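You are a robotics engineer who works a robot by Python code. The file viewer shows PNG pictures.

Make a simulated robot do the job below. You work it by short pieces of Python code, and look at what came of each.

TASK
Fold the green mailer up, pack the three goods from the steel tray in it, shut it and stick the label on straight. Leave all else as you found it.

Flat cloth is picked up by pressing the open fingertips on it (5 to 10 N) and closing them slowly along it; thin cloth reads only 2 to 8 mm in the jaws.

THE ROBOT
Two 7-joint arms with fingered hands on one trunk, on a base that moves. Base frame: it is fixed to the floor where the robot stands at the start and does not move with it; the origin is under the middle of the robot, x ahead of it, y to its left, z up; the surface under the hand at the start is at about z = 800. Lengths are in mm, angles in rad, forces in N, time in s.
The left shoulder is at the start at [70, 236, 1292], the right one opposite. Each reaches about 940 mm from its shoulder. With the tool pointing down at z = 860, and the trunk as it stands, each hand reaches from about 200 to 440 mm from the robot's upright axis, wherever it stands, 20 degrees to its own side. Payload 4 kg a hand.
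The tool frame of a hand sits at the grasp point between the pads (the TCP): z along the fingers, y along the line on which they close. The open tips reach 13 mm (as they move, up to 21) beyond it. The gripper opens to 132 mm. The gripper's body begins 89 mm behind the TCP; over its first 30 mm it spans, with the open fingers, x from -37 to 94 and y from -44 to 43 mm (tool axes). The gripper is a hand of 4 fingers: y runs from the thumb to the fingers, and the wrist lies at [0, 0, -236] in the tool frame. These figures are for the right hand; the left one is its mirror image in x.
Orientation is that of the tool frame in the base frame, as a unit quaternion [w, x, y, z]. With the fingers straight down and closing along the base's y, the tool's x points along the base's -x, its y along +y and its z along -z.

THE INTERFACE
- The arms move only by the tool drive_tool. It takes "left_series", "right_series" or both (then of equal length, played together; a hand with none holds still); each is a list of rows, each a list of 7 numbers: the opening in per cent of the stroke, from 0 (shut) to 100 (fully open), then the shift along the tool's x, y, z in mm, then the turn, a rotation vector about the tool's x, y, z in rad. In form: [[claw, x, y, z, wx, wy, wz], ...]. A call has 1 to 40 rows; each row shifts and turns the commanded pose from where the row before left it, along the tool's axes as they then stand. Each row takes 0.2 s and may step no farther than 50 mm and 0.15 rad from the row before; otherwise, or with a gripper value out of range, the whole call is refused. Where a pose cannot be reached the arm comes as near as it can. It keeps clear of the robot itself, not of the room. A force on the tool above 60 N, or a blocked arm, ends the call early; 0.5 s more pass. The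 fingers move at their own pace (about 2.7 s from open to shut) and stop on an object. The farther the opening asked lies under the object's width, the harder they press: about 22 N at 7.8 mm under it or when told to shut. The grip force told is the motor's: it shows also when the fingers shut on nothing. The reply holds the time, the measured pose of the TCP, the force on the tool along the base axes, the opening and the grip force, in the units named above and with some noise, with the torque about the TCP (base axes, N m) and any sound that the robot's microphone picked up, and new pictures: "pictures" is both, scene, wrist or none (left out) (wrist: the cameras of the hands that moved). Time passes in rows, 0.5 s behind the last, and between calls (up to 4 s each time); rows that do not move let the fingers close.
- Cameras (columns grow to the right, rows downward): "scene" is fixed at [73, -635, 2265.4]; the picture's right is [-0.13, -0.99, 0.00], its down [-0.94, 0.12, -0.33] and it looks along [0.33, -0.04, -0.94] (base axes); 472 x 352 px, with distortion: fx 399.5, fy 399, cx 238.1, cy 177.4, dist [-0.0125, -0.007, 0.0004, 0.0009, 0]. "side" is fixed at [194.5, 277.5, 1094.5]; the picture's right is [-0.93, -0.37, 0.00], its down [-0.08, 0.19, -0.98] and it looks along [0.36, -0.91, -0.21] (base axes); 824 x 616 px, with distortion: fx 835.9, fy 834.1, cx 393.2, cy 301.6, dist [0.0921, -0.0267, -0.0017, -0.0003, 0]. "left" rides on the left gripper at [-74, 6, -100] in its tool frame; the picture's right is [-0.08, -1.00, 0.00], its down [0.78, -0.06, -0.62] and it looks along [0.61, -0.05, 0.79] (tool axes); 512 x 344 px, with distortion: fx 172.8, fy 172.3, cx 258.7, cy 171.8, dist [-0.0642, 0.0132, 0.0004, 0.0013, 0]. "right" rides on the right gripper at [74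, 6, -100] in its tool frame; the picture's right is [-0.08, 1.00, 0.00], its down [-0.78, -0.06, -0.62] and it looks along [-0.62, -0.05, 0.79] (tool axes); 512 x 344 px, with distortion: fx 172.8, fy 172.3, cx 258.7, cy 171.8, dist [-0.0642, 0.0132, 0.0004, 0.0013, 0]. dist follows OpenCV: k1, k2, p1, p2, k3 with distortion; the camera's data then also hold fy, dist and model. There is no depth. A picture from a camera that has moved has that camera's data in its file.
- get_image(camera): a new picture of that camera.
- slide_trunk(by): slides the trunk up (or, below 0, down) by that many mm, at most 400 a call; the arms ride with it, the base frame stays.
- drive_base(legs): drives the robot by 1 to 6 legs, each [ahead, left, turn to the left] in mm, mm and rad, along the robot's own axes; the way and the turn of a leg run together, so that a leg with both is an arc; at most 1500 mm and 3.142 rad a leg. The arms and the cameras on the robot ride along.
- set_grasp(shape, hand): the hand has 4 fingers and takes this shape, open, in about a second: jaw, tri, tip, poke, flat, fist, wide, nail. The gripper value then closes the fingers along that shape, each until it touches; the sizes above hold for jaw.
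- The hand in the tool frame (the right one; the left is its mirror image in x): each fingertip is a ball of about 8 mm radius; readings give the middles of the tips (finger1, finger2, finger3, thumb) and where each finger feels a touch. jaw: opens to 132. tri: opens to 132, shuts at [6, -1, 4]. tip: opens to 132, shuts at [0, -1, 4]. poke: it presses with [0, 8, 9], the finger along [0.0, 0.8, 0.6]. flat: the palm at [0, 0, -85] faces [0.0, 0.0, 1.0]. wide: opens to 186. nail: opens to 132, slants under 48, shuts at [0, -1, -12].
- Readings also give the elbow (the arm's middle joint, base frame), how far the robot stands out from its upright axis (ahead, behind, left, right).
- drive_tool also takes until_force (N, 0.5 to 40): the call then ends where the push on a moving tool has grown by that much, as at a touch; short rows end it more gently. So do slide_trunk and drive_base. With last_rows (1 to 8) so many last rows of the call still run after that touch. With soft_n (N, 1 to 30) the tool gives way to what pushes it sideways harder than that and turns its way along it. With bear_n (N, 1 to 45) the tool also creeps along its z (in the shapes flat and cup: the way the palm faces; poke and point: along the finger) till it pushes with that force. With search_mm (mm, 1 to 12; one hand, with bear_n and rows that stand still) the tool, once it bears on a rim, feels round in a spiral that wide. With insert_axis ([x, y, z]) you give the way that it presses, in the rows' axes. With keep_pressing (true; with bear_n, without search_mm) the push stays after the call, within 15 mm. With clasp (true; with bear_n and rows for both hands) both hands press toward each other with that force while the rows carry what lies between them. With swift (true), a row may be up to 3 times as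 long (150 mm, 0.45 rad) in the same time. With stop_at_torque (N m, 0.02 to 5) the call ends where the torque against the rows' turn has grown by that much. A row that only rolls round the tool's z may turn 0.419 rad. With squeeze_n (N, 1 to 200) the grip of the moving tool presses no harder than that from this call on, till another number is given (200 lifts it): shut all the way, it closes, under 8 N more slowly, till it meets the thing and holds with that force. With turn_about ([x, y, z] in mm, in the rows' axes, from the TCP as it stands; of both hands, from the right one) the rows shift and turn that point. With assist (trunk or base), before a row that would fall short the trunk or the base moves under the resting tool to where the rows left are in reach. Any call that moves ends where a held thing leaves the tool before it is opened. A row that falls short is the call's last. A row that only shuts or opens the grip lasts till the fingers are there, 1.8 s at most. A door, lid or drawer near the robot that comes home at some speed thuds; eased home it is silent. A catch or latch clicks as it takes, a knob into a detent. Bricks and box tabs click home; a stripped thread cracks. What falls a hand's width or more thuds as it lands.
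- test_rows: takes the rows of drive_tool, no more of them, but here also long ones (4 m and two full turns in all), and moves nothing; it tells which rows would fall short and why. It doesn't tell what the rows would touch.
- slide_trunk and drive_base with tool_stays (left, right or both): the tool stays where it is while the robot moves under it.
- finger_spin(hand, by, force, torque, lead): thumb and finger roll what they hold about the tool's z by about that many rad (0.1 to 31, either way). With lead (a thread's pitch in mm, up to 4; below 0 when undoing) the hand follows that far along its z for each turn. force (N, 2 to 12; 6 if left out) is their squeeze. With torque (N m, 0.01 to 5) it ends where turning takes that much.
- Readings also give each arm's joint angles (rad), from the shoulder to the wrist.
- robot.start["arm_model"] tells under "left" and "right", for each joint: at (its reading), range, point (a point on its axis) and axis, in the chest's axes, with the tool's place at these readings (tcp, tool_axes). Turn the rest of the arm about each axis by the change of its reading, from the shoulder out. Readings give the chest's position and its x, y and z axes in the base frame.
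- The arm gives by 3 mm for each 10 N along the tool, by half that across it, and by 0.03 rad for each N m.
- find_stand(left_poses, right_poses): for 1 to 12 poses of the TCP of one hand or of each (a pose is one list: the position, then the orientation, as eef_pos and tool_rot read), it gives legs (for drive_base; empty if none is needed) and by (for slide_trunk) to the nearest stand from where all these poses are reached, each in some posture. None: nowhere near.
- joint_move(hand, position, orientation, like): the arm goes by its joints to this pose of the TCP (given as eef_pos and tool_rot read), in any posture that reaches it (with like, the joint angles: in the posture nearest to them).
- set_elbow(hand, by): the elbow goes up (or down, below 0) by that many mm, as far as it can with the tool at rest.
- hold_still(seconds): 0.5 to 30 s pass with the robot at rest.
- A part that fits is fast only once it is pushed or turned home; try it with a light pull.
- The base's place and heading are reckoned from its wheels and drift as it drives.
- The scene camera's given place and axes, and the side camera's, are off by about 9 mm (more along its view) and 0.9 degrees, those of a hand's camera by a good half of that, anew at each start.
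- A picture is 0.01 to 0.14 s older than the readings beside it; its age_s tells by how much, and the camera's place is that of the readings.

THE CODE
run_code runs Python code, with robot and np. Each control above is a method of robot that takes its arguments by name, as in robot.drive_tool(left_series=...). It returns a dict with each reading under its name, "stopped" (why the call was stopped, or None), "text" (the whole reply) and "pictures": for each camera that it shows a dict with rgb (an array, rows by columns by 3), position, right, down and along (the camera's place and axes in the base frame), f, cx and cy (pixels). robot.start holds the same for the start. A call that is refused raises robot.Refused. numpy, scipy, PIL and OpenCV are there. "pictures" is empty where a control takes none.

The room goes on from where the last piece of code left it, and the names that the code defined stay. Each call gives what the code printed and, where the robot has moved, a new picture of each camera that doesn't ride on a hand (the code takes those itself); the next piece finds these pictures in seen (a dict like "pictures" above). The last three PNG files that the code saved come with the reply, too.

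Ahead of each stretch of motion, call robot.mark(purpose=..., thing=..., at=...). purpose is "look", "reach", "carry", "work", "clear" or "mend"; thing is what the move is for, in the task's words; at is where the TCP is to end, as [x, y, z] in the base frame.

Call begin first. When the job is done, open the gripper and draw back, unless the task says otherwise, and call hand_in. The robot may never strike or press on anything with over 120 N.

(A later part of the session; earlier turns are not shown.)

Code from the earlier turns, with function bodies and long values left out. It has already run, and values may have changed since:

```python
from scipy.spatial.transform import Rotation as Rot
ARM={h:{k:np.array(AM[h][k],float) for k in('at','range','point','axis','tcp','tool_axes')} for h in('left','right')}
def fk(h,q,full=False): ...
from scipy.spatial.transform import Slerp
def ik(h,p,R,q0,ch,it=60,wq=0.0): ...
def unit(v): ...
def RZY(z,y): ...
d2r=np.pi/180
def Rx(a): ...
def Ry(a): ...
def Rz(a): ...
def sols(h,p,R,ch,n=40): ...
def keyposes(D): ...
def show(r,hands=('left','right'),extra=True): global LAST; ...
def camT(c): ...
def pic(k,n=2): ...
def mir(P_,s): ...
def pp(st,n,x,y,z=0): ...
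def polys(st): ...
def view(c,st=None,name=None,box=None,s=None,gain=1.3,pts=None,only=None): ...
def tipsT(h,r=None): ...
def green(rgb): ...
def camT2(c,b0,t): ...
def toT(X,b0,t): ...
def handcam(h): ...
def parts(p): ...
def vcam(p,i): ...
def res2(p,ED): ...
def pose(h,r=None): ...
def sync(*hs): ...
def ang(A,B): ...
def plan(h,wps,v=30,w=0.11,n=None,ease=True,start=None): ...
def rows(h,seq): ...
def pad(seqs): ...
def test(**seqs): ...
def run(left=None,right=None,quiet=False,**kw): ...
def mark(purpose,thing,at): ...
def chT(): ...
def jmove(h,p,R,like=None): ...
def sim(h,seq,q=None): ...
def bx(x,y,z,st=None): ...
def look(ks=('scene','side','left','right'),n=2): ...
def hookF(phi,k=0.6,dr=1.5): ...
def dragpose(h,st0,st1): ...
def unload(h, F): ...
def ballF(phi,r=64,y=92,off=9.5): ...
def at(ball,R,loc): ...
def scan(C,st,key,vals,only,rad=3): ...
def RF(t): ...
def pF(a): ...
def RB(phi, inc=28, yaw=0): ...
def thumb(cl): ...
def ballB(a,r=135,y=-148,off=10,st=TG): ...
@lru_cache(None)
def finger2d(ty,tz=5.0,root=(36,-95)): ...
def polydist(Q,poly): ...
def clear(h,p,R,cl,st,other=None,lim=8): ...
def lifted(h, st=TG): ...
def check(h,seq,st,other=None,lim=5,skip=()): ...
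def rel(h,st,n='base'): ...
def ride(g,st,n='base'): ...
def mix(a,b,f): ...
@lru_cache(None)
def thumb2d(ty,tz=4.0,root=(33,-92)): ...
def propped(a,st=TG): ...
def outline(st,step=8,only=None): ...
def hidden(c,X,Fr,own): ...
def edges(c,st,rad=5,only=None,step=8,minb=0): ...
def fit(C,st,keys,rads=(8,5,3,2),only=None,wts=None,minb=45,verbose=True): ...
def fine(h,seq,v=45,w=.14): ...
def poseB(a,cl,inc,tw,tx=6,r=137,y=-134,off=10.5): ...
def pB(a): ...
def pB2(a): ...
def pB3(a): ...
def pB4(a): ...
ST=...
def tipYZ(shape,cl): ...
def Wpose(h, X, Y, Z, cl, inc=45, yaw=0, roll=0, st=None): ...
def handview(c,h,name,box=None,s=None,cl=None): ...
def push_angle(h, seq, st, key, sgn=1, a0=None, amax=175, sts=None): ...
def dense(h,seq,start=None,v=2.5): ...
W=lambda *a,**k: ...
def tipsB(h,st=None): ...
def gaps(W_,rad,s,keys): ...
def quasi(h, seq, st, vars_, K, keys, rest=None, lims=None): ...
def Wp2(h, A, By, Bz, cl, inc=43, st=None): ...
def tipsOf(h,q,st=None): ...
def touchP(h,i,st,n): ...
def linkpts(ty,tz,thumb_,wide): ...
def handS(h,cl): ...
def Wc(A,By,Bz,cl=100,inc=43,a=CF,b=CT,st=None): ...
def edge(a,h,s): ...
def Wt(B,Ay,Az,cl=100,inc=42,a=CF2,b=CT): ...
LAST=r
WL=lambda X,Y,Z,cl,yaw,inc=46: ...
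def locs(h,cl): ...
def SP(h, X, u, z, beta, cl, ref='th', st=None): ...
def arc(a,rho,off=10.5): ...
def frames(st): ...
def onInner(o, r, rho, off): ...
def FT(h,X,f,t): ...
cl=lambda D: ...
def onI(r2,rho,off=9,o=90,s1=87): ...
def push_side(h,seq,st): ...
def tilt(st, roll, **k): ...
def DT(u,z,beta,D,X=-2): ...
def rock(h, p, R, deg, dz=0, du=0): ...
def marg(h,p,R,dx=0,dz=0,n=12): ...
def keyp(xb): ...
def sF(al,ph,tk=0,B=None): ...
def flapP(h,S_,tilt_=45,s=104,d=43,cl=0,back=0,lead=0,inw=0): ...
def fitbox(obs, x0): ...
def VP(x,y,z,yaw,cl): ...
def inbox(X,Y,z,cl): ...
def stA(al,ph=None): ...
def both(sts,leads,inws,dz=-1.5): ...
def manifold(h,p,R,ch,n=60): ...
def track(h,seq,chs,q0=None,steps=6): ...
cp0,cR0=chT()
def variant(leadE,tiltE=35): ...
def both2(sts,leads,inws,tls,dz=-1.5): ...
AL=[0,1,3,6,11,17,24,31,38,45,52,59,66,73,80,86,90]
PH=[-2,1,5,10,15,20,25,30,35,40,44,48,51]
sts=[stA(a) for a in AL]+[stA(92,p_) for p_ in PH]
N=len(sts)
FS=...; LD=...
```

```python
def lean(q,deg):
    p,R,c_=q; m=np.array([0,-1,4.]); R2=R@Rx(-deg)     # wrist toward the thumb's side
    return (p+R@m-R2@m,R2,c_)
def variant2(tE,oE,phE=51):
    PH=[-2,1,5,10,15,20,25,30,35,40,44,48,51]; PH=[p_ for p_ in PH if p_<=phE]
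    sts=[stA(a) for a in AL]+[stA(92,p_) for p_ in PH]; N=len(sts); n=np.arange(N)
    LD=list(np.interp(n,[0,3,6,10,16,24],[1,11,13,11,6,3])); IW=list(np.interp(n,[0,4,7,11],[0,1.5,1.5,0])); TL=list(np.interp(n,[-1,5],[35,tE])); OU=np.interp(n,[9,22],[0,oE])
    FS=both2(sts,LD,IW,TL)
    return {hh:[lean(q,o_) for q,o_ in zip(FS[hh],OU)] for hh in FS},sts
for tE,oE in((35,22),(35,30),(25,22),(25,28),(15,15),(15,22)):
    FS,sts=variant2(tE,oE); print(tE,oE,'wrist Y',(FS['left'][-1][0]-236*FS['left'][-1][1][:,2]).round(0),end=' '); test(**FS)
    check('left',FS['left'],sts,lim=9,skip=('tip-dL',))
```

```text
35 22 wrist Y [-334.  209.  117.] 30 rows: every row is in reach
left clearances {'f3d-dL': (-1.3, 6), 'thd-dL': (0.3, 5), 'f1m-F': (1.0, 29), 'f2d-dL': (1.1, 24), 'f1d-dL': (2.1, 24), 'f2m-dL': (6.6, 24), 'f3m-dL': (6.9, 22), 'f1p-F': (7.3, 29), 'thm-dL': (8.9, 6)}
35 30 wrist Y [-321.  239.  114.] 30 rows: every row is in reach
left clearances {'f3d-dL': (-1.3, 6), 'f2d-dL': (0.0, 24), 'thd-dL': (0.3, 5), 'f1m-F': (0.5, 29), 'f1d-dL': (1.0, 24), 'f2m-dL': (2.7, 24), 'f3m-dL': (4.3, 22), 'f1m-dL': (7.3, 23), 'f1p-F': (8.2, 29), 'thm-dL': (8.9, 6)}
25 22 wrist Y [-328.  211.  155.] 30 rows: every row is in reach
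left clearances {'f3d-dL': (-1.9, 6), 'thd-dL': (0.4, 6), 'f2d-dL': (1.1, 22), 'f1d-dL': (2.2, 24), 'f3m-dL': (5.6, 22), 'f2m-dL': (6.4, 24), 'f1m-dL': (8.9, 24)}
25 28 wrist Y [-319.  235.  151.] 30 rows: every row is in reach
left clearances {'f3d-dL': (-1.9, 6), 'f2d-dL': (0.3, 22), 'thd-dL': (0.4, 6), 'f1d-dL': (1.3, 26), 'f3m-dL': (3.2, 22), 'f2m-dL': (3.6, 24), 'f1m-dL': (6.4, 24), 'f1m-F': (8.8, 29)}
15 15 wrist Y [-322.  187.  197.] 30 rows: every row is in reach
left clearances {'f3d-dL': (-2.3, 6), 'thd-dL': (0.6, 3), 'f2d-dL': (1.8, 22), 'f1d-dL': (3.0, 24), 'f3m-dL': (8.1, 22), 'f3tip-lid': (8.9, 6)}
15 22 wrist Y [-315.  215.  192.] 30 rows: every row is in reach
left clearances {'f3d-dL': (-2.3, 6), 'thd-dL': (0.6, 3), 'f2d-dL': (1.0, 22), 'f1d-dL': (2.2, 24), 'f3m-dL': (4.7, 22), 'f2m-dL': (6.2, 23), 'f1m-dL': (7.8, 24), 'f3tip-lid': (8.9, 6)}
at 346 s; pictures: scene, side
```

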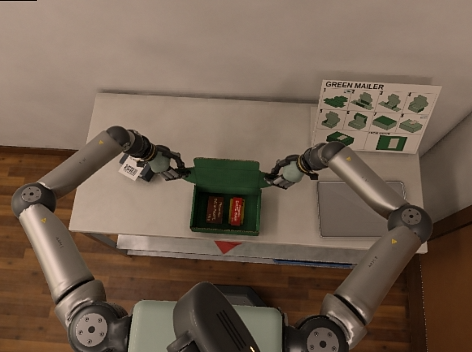

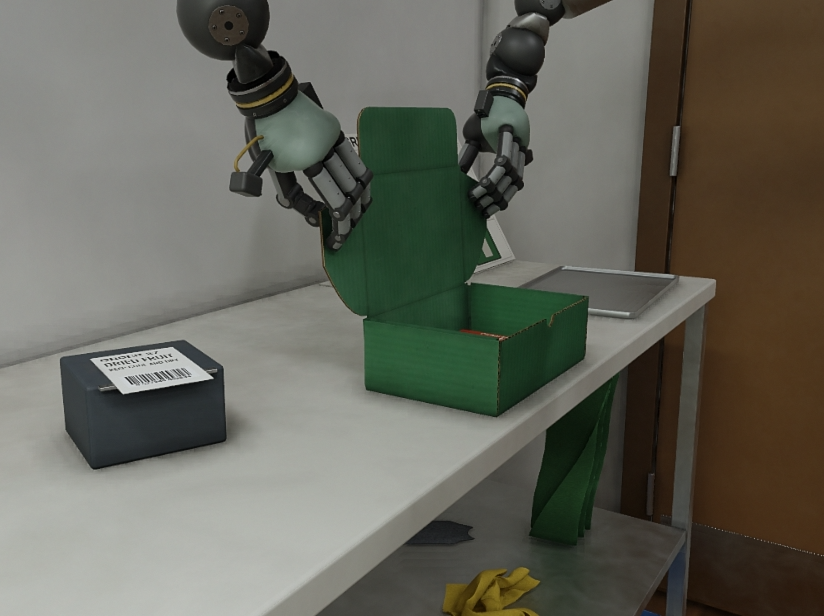

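```python
AL=[1,3,7,12,18,25,32,39,46, 53,60,67,74,81,87,91]
PH=[-2,1,5,10,15,20,25,30,35,40,44,47]
sts=[stA(a) for a in AL]+[stA(92,p_) for p_ in PH]; N=len(sts); n=np.arange(N)
LD=list(np.interp(n,[0,2,5,9,15,23],[4,12,13,11,6,3])); IW=list(np.interp(n,[0,3,6,10],[0,1.5,1.5,0])); OU=np.interp(n,[8,21],[0,23])
FS=both2(sts,LD,IW,[35]*N); FS={hh:[lean(q,o_) for q,o_ in zip(FS[hh],OU)] for hh in FS}
print([round(max(np.linalg.norm(r_[4:]) for r_ in rows(hh,FS[hh])),3) for hh in FS])
if test(**FS):
    mark('work','dust flaps',FS['right'][8][0]); r=run(left=FS['left'][:9],right=FS['right'][:9])
    C=look(); s1=fit(C,stA(46),['x','y','yaw','B','lid','dL','dR'])
    view(C['side'],s1,'a.png',box=(280,60,700,440),gain=1.3,only=('dL','dR','lid','F')); view(C['right'],s1,'c.png',gain=1.4,only=('dL','dR','lid'))
```

```text
[np.float64(0.14), np.float64(0.14)]
28 rows: every row is in reach
t 347.7 stopped: None
left B [-19.8 158.7 185.4] z [ 0.43 -0.32 -0.85] y [-0.55 -0.84  0.04] F [-0.1 -2.4  2.9] open 0.1 grip 22.1 q [1.461, 0.93, -1.777, 2.047, -0.789, -0.403, 0.36]
right B [ -21.1 -119.8  184.7] z [ 0.43  0.31 -0.85] y [-0.54  0.84  0.04] F [ 0.4  2.3 -0.5] open 0.3 grip 21.8 q [1.489, 0.908, -1.819, 2.068, -0.782, -0.438, 0.428]
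  > left_touch: [[-22.1, -0.3, 5.1], [1.3, 0.9, 5.2], [24.4, 3.1, 6.0], [-1.5, -2.0, 2.6]]
  > right_touch: [[22.2, -1.7, 5.0], [-0.5, 1.3, 5.4], [-23.6, 3.6, 5.3], [0.9, -2.2, 2.0]]
   err left [-1.1 -1.4  1.3] 0.008
   err right [-0.4  0.6  2.1] 0.011
{'x': -78.3, 'y': 20.5, 'yaw': -1.1, 'B': 84.6, 'lid': 1.7, 'dL': 51.7, 'dR': 49.7} {'scene': 246, 'side': 453, 'left': 232, 'right': 203} med 0.42
at 348 s; pictures: scene, side, a.png, c.png
```

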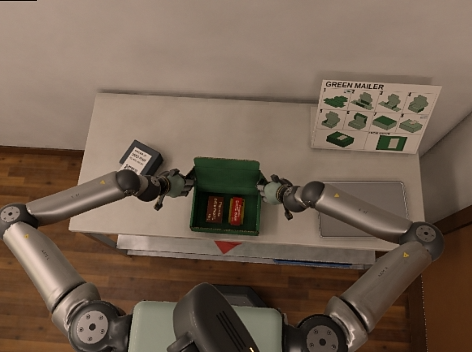

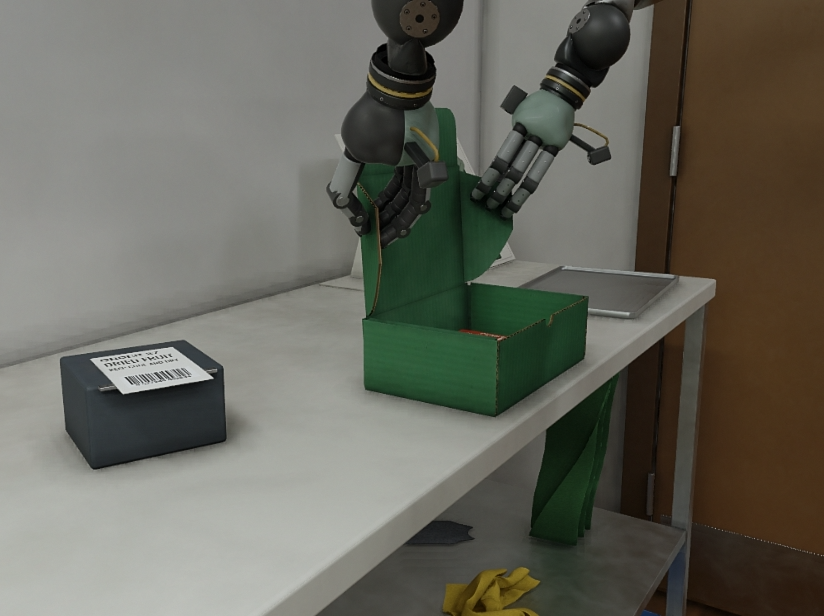

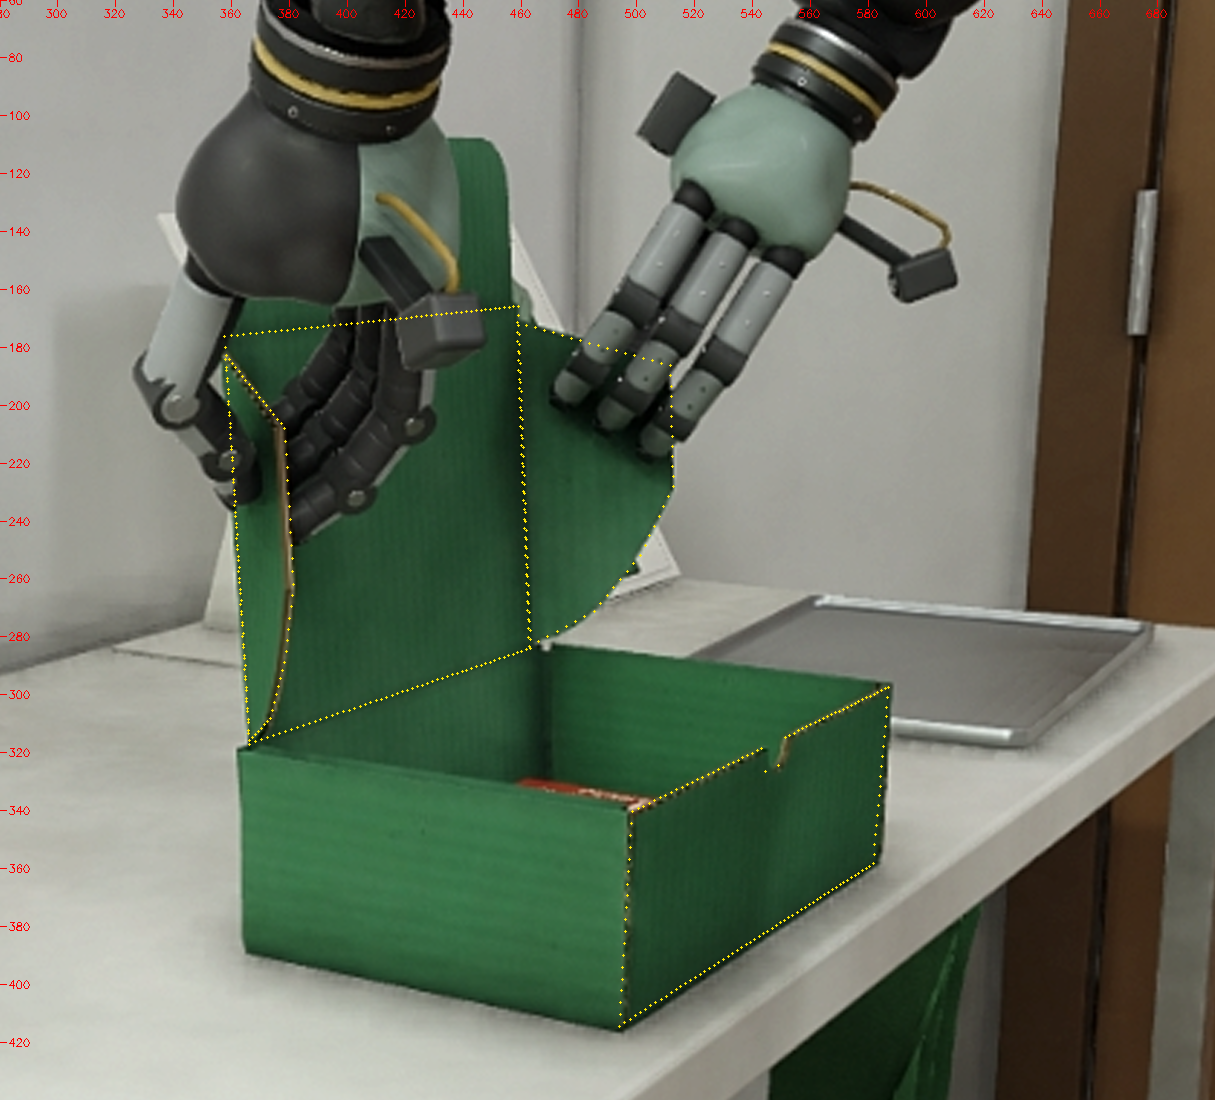

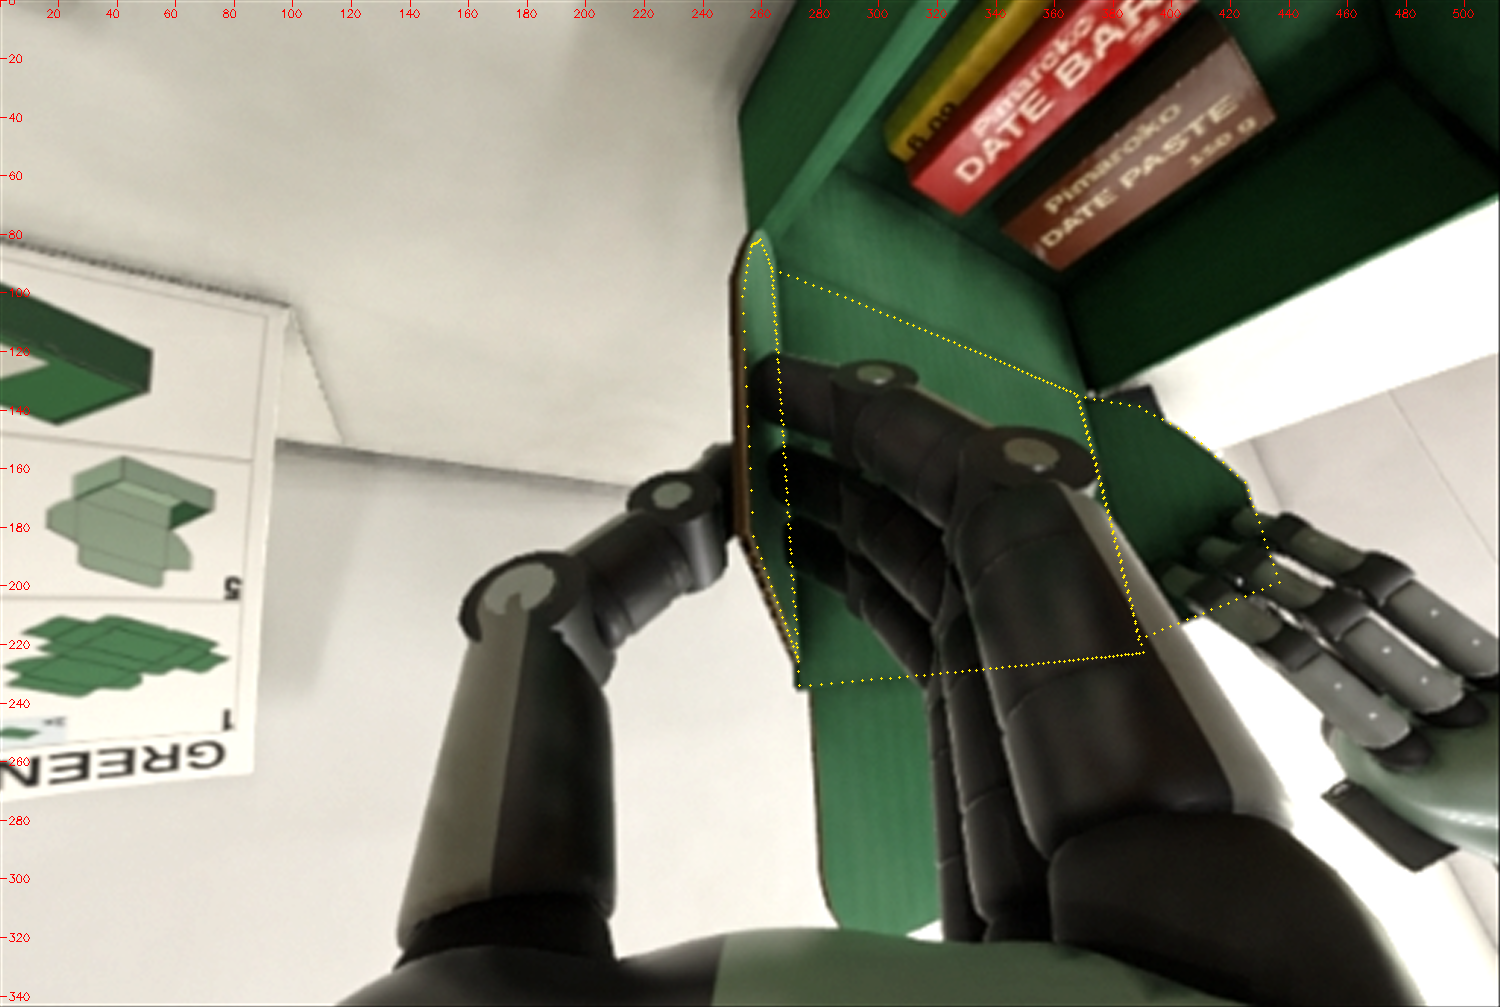

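```python
FS={hh:[(q[0]+[0,0,-min(1.,max(0,i-8)*.2)],q[1],0) for i,q in enumerate(FS[hh])] for hh in FS}
mark('work','dust flaps and lid',FS['right'][20][0]); r=run(left=FS['left'][9:21],right=FS['right'][9:21])
C=look(); s1=fit(C,sts[20],['x','y','yaw','B','lid','dL','dR'])
view(C['side'],s1,'a.png',box=(280,60,700,440),gain=1.3,only=('dL','dR','lid','F')); view(C['right'],None,'c.png',gain=1.7); view(C['left'],None,'b.png',gain=1.7)
```

```text
t 350.6 stopped: None
left B [-72.9 131.7 166.6] z [ 0.74 -0.31 -0.59] y [-0.19 -0.95  0.26] F [-0.2  1.6  4.5] open 0.1 grip 21.8 q [1.086, 0.993, -1.984, 2.264, 0.37, -0.915, -0.054]
right B [-74.3 -89.7 166.5] z [ 0.75  0.29 -0.59] y [-0.17  0.95  0.26] F [-1.1 -1.1 -0.3] open 0.3 grip 22.5 q [1.126, 0.922, -2.072, 2.265, 0.496, -0.997, -0.087]
  > left_touch: [[-22.8, 2.1, 3.6], [0.1, 3.5, 3.3], [23.3, 2.5, 3.0], [0.1, -0.5, 5.2]]
  > right_touch: [[22.5, -0.2, 3.3], [-0.5, 0.9, 3.6], [-23.5, 1.4, 3.3], [-0.2, -1.6, 4.0]]
   err left [-1.7  2.2  0.7] 0.005
   err right [-1.7 -0.7  2.1] 0.008
{'x': -79.5, 'y': 21.4, 'yaw': -0.6, 'B': 90.1, 'lid': 17.1, 'dL': 94.2, 'dR': 93.6} {'scene': 66, 'side': 403, 'left': 172, 'right': 142} med 0.31
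at 351 s; pictures: scene, side, a.png, c.png, b.png
```

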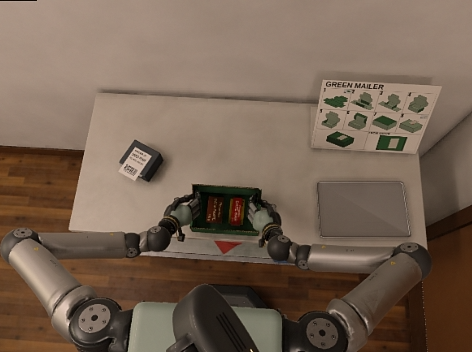

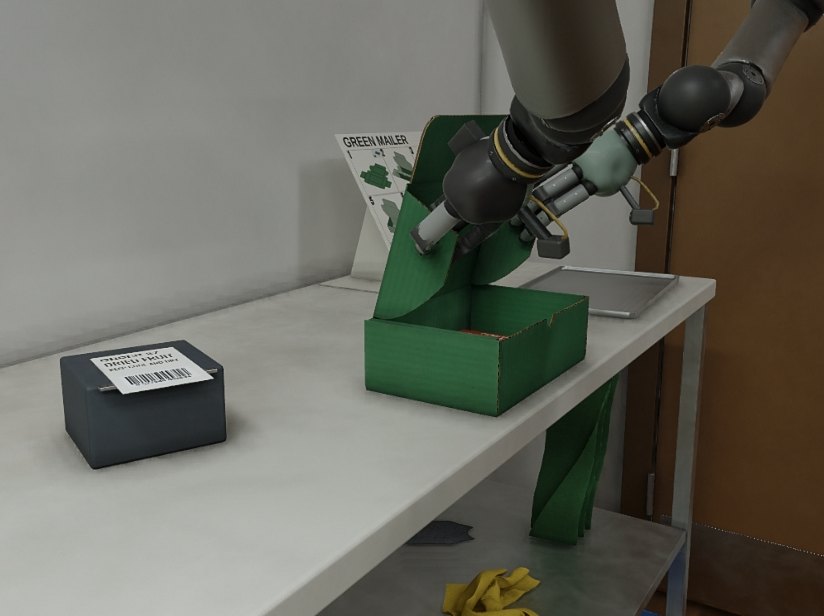

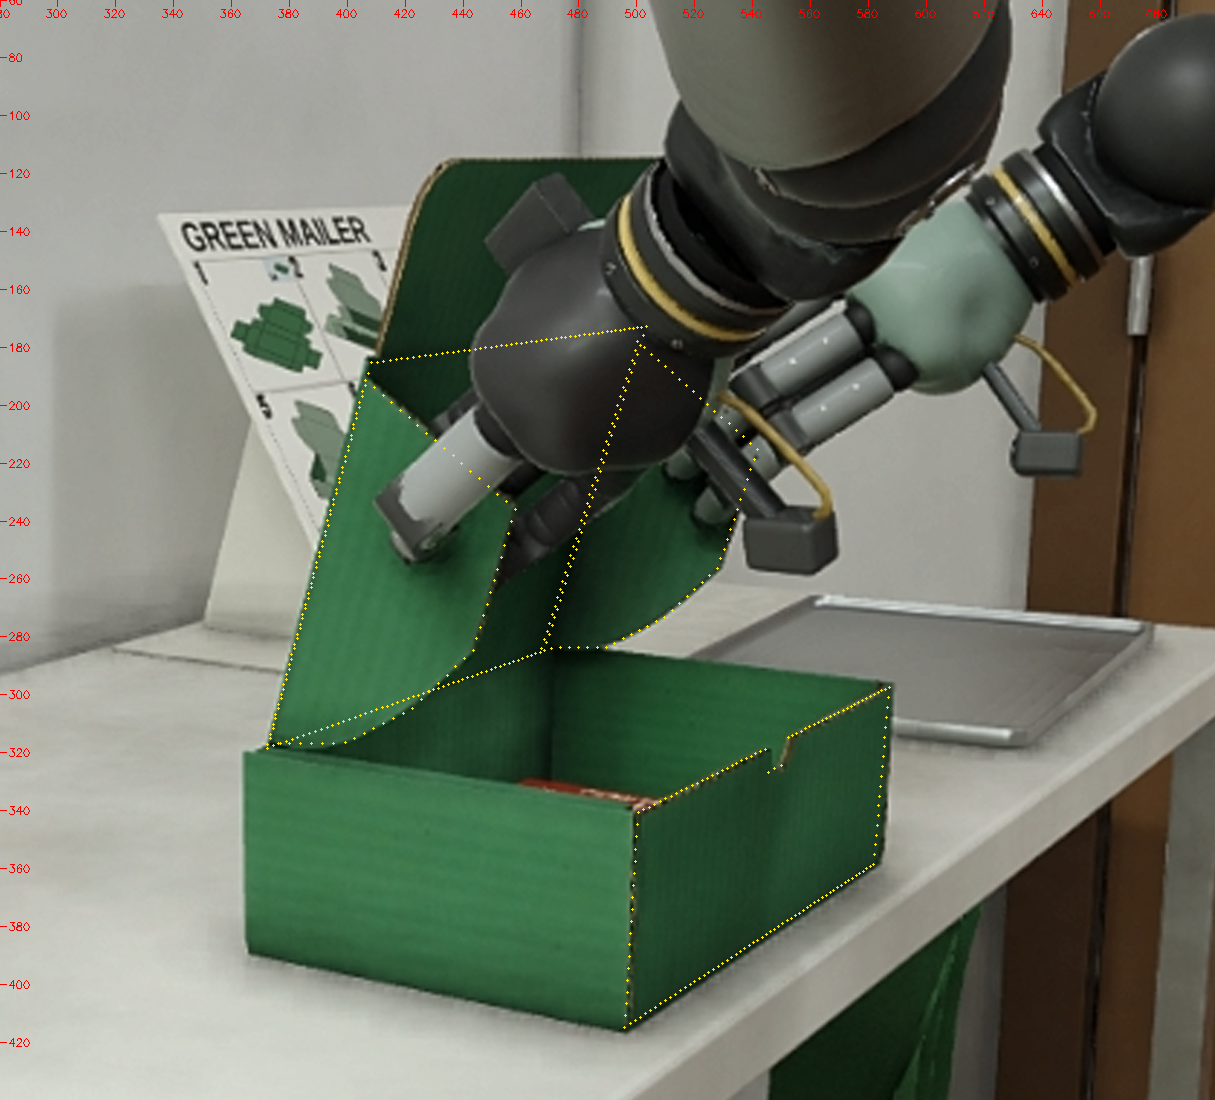

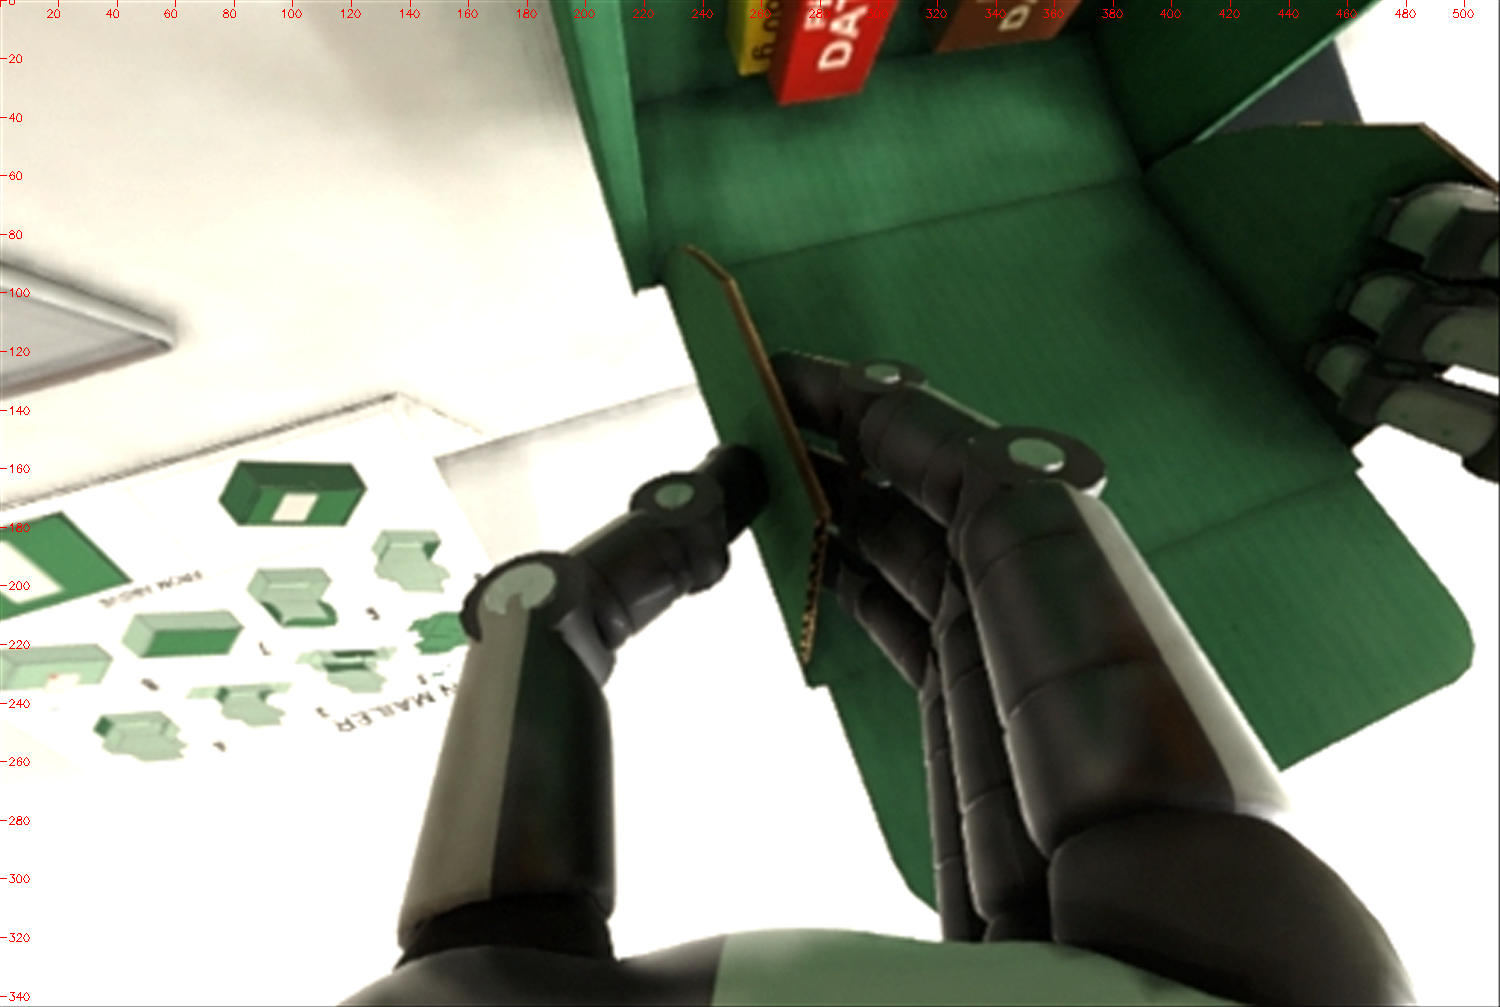

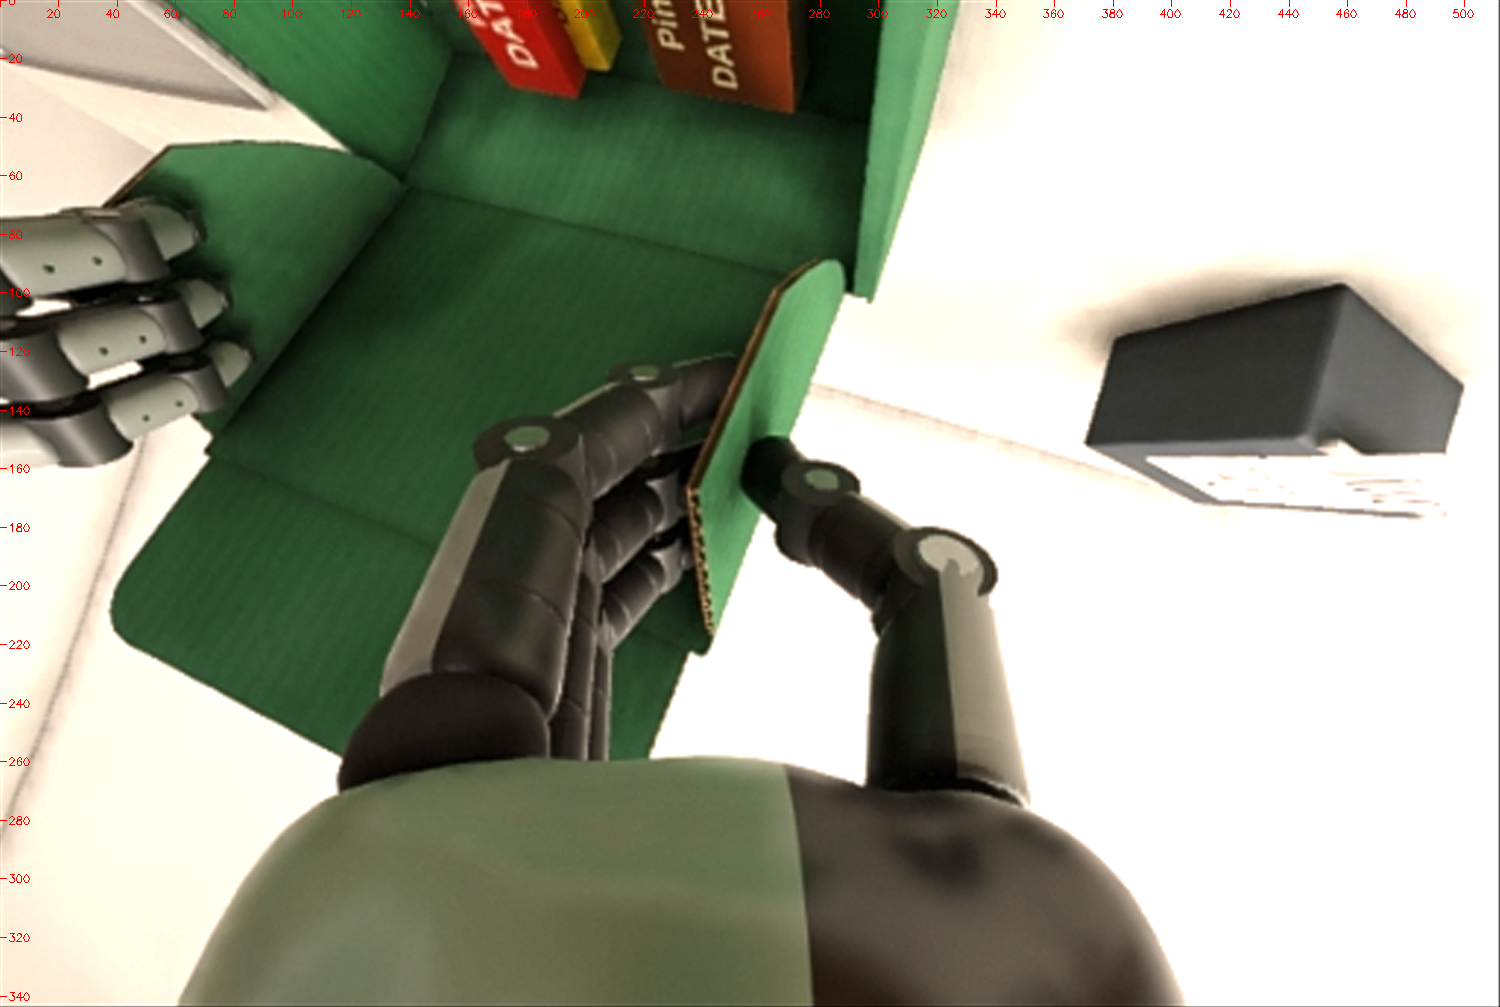

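```python
ST.update(x=-79.3,y=20.9,yaw=-.6,F=88)
def stT(ph,tk,B=90,al=88): return dict(ST,B=B,lid=ph+90-B,tuck=tk,dL=al,dR=al)
def fT(s,rho,Y=0,off=8): return pp(s,'tuck',309+rho,Y,-2-off)
def tL(s,ss,Y=0,off=9): return pp(s,'lid',156+ss,Y,-2-off)
def CP(f_,psi,cl,h='right'):
    a=psi*d2r; R=Rz(ST['yaw'])@RZY([np.sin(a),0,-np.cos(a)],[-np.cos(a),0,-np.sin(a)]); return (f_-R@locs(h,cl)[0],R,cl)
def CC(f_,t_):
    v=Rz(-ST['yaw'])@(f_-t_); return CP(f_,np.degrees(np.arctan2(-v[2],-v[0])),(np.linalg.norm(v)-17.5)/1.867)
for ph,tk,rho in((47,45,57),(47,55,56),(50,70,54),(53,85,52),(56,100,50),(62,104,49),(70,98,48)):
    s=stT(ph,tk); q=CC(fT(s,rho),tL(s,120)); R_,t_=frames(s)['base']
    print(ph,tk,'psi',round(np.degrees(np.arcsin((Rz(-ST['yaw'])@q[1])[0,2]))),'cl',round(q[2]),'f',((fT(s,rho)-t_)@R_).round(0),'tip',((pp(s,'tuck',379,0,-2)-t_)@R_).round(0))
sE=stT(47,0,al=92)
for tk in(50,55,60,65): print(tk,{k:v for k,v in clear('left',*FS['left'][-1],dict(sE,tuck=tk),None,14).items() if 'dL' not in k})
qR=FS['right'][-1]; hov=CP(fT(sE,61)+[0,0,16],0,36)
sl=Slerp([0,1],Rot.from_matrix(np.array([qR[1],hov[1]])))
RW=[(qR[0],qR[1],9),(qR[0]-45*qR[1][:,2]+[0,0,8],qR[1],11),(bx(-105,-160,160),sl(.25).as_matrix(),18),(bx(-85,-150,255),sl(.65).as_matrix(),30),(bx(-45,-70,272),sl(.92).as_matrix(),36),hov]
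R2=plan('right',RW[1:],start=qR[:2],w=.13,v=28)
T1=[CP(fT(stT(47,tk),np.interp(tk,[0,55],[61,56])),np.interp(tk,[0,55],[0,-3]),37) for tk in(0,20,40,55)]
check('right',dense('right',R2,start=RW[0]),sE,lim=15,other=FS['left'][-1])
print(len(R2)); test(left=FS['left'][21::2],right=FS['right'][21::2]+R2+T1)
```

```text
47 45 psi -14 cl 39 f [-91.   0. 188.] tip [-103.   -0.  179.]
47 55 psi -8 cl 38 f [-90.   0. 178.] tip [-102.    0.  167.]
50 70 psi 4 cl 35 f [-90.  -0. 156.] tip [-100.   -0.  141.]
53 85 psi 16 cl 32 f [-85.   0. 136.] tip [-91.  -0. 117.]
56 100 psi 27 cl 28 f [-77.   0. 120.] tip [-78.   0.  99.]
62 104 psi 35 cl 26 f [-77.  -0. 103.] tip [-74.  -0.  81.]
70 98 psi 39 cl 27 f [-84.  -0.  84.] tip [-81.  -0.  61.]
50 {'f1m-F': 11.0}
55 {'f1m-F': 11.0, 'f3m-tuck': 14.0, 'f3p-tuck': 8.8}
60 {'f1m-F': 11.0, 'f3m-tuck': 9.4, 'f3p-tuck': 3.1}
65 {'f1m-F': 11.0, 'f3m-tuck': 4.6, 'f3p-tuck': -2.3}
right clearances {'f3tip-dR': (-4.6, 7), 'f2tip-dR': (-4.3, 11), 'f2d-dR': (-2.4, 9), 'f3d-dR': (-1.7, 7), 'f1tip-dR': (-0.0, 7), 'f1d-dR': (2.6, 7), 'thtip-dR': (5.9, 0), 'thd-dR': (10.0, 0), 'f1m-F': (10.5, 0), 'f2m-dR': (10.8, 5), 'f1tip-tuck': (11.8, 165), 'f2tip-tuck': (11.8, 165), 'f3tip-tuck': (11.8, 165), 'f1d-F': (12.8, 9)}
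22
30 rows: right hand would fall short: row 14, 15, 16, 17, 18, 19, 20, 21, 22, 23, 24, 25, 26 (row 14: joint 4 at its end (1 is at the shoulder); short by 14.0 mm and 0.087 rad; another posture of the arm reaches the last pose; with assist the robot looks for a place from which the rows are in reach)
at 351 s; pictures: scene, side
```

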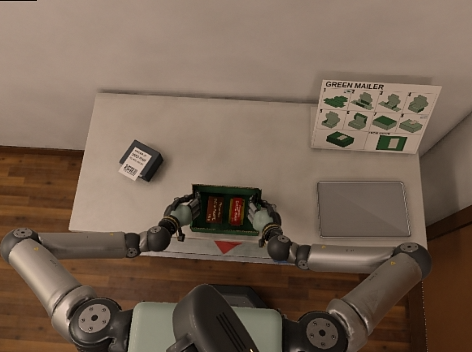

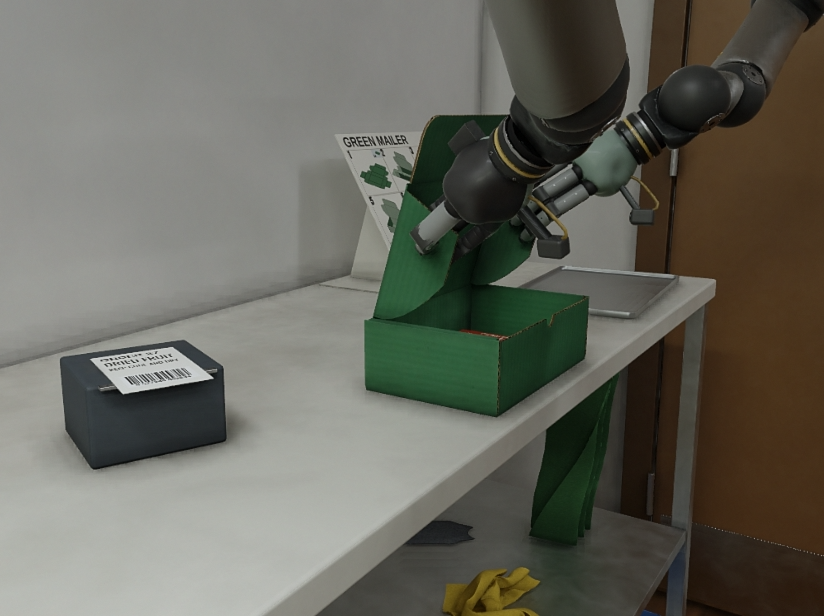

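```python
ax=flapP('right',sE,35)[1][:,2]
RW=[(qR[0],qR[1],9),(qR[0]-42*ax+[0,0,5],qR[1],11,14),(bx(-108,-150,142),RZY([.62,.5,-.55],[-.55,.83,0]),16),(bx(-70,-170,200),RZY([.18,.35,-.92],[-.88,.45,0]),28),(bx(-42,-120,265),RZY([0,.15,-1],[-1,.1,0]),36),(bx(-33,-40,268),hov[1],36),hov+(14,)]
R2=plan('right',RW[1:],start=qR[:2],w=.13,v=28)
check('right',dense('right',R2,start=RW[0]),stT(47,0,al=88),lim=15,other=FS['left'][-1])
print(len(R2)); test(left=FS['left'][21::2],right=FS['right'][21::2]+R2+T1)
# left: out from under the tuck and onto the top of the left wall
qL=FS['left'][-1]; axL=flapP('left',sE,35)[1][:,2]
def holdL(z,cl=42,inc=50,X=2):
    # thumb and the upper finger on the top of the left double wall
    fy,fz=tipYZ('wide',cl); a=np.array([23,fy,fz]); b=np.array([0,-fy-1.5,fz-1]); L=np.linalg.norm(a-b)
    def fr(u,z_): u=unit(u); z_=unit(z_-u*(z_@u)); return np.c_[u,z_,np.cross(u,z_)]
    Rl=fr([1,0,0],np.array([0,-np.cos(inc*d2r),-np.sin(inc*d2r)]))@fr(b-a,np.array([0,0,1.])).T
    R_,t_=frames(ST)['base']; return (R_@(np.array([X-L/2,122,z])-Rl@a)+t_,R_@Rl,cl)
for inc in(40,50,60):
    q=holdL(87,inc=inc); print(inc,tipsOf('left',q),{k:v for k,v in clear('left',*q,stT(47,55),None,9).items()})
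```

```text
right clearances {'thtip-dR': (-3.8, 3), 'thd-dR': (0.3, 3), 'f3tip-dR': (2.3, 3), 'f3d-dR': (3.9, 3), 'f2tip-dR': (4.6, 3), 'f2d-dR': (6.2, 3), 'f1tip-dR': (7.0, 3), 'f1d-dR': (8.8, 3), 'f1m-F': (10.4, 0), 'f1tip-tuck': (11.8, 183), 'f2tip-tuck': (11.8, 183), 'f3tip-tuck': (11.8, 183), 'f1d-F': (12.3, 9), 'f1d-tuck': (12.8, 183)}
28
36 rows: every row is in reach
40 {'f1tip': [-37.0, 151.0, 53.0], 'f2tip': [-42.0, 136.0, 70.0], 'f3tip': [-47.0, 122.0, 87.0], 'thtip': [51.0, 122.0, 87.0], 'cam': [11.0, 247.0, 109.0]} {'thtip-lid': 6.1, 'thd-lid': 7.0, 'f2tip-eFL': 8.3, 'f3tip-eFL': 5.4, 'f3d-eFL': 7.8, 'thtip-eBL': 4.9, 'thd-eBL': 9.0, 'f3tip-dL': 4.3, 'f3d-dL': 6.4, 'thtip-dL': 1.2, 'thd-dL': 4.8, 'f2tip-oL': 4.8, 'f2d-oL': 7.8, 'f3tip-oL': 1.5, 'f3d-oL': 3.4, 'thtip-oL': 0.4, 'thd-oL': 4.1, 'f2tip-sL': 6.4, 'f2d-sL': 8.3, 'f3tip-sL': 1.5, 'f3d-sL': 3.4, 'thtip-sL': 0.4, 'thd-sL': 4.1, 'f3tip-iL': 3.3, 'f3d-iL': 6.6, 'thtip-iL': 2.3, 'thd-iL': 7.0}
50 {'f1tip': [-37.0, 156.0, 58.0], 'f2tip': [-42.0, 139.0, 73.0], 'f3tip': [-47.0, 122.0, 87.0], 'thtip': [51.0, 122.0, 87.0], 'cam': [11.0, 241.0, 130.0]} {'thtip-lid': 6.2, 'thd-lid': 6.2, 'f3tip-eFL': 5.4, 'f3d-eFL': 8.2, 'thtip-eBL': 5.0, 'f3tip-dL': 4.3, 'f3d-dL': 5.7, 'thtip-dL': 1.2, 'thd-dL': 4.2, 'f2tip-oL': 7.6, 'f3tip-oL': 1.5, 'f3d-oL': 3.9, 'thtip-oL': 0.4, 'thd-oL': 4.5, 'f2tip-sL': 8.1, 'f3tip-sL': 1.5, 'f3d-sL': 3.9, 'thtip-sL': 0.4, 'thd-sL': 4.5, 'f3tip-iL': 3.3, 'f3d-iL': 6.9, 'thtip-iL': 2.3, 'thd-iL': 7.1}
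60 {'f1tip': [-37.0, 161.0, 65.0], 'f2tip': [-42.0, 141.0, 76.0], 'f3tip': [-47.0, 122.0, 87.0], 'thtip': [51.0, 122.0, 87.0], 'cam': [11.0, 232.0, 150.0]} {'thtip-lid': 6.2, 'thd-lid': 5.5, 'f3tip-eFL': 5.4, 'f3d-eFL': 8.6, 'thtip-eBL': 5.0, 'f3tip-dL': 4.3, 'f3d-dL': 5.0, 'thtip-dL': 1.2, 'thd-dL': 3.5, 'f3tip-oL': 1.5, 'f3d-oL': 4.3, 'thtip-oL': 0.5, 'thd-oL': 4.9, 'f3tip-sL': 1.5, 'f3d-sL': 4.3, 'thtip-sL': 0.4, 'thd-sL': 4.9, 'f3tip-iL': 3.3, 'f3d-iL': 7.0, 'thtip-iL': 2.4, 'thd-iL': 7.1}
at 351 s; pictures: scene, side
```

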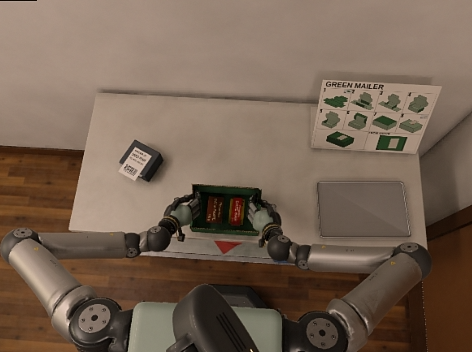

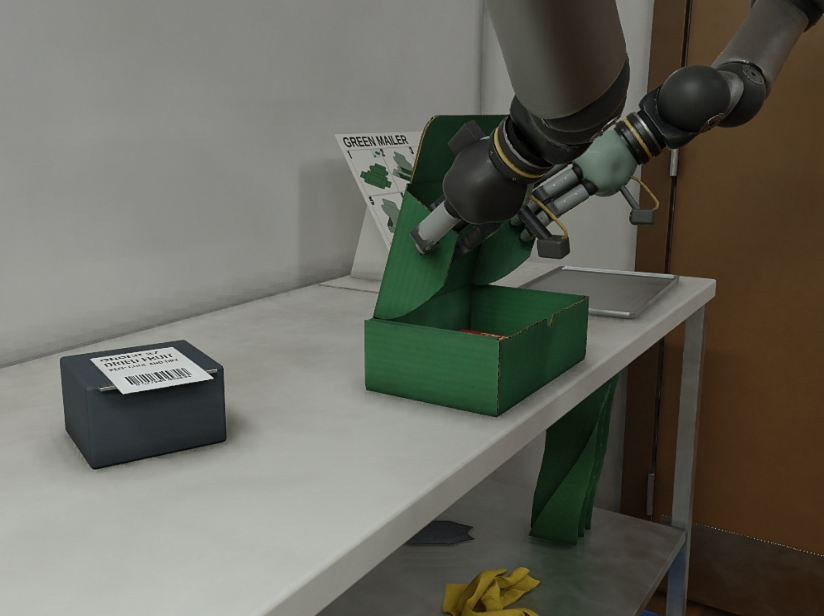

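```python
mark('work','lid of the green mailer',FS['right'][-1][0]); r=run(left=FS['left'][21:],right=FS['right'][21:])
C=look(); s1=fit(C,stT(47,0,al=93),['x','y','yaw','F','B','lid','dL','dR','tuck'])
view(C['side'],s1,'a.png',box=(280,60,700,440),gain=1.3,only=('dL','dR','lid','F','tuck')); view(C['right'],None,'c.png',gain=1.7); view(C['left'],None,'b.png',gain=1.7)
```

```text
t 352.6 stopped: None
left B [-110.6  133.3  112.3] z [ 0.93 -0.34 -0.11] y [-0.33 -0.94  0.12] F [0.4 1.3 2.3] open 0.1 grip 21.4 q [0.499, 0.764, -1.951, 1.834, 1.309, -0.22, -0.819]
right B [-111.9  -90.4  112.6] z [ 0.94  0.33 -0.1 ] y [-0.32  0.94  0.12] F [ 0.5 -3.1 -0.7] open 0.3 grip 22.0 q [0.457, 0.714, -1.916, 1.822, 1.34, -0.232, -0.873]
  > left_touch: [[-23.0, 3.0, 3.5], [0.1, 2.7, 3.4], [23.0, 3.2, 3.2], [0.2, -1.1, 5.0]]
  > right_touch: [[23.0, 1.1, 3.8], [-0.2, 1.0, 2.9], [-23.3, 1.9, 3.2], [-0.3, -2.0, 4.2]]
   err left [-1.6  3.4 -1.7] 0.009
   err right [-1.4 -1.5  0.1] 0.004
{'x': -78.4, 'y': 22.0, 'yaw': -0.3, 'F': 89.4, 'B': 90.5, 'lid': 48.6, 'dL': 98.4, 'dR': 78.9, 'tuck': 1.1} {'scene': 273, 'side': 215, 'left': 134, 'right': 140} med 0.29
at 353 s; pictures: scene, side, a.png, c.png, b.png
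```

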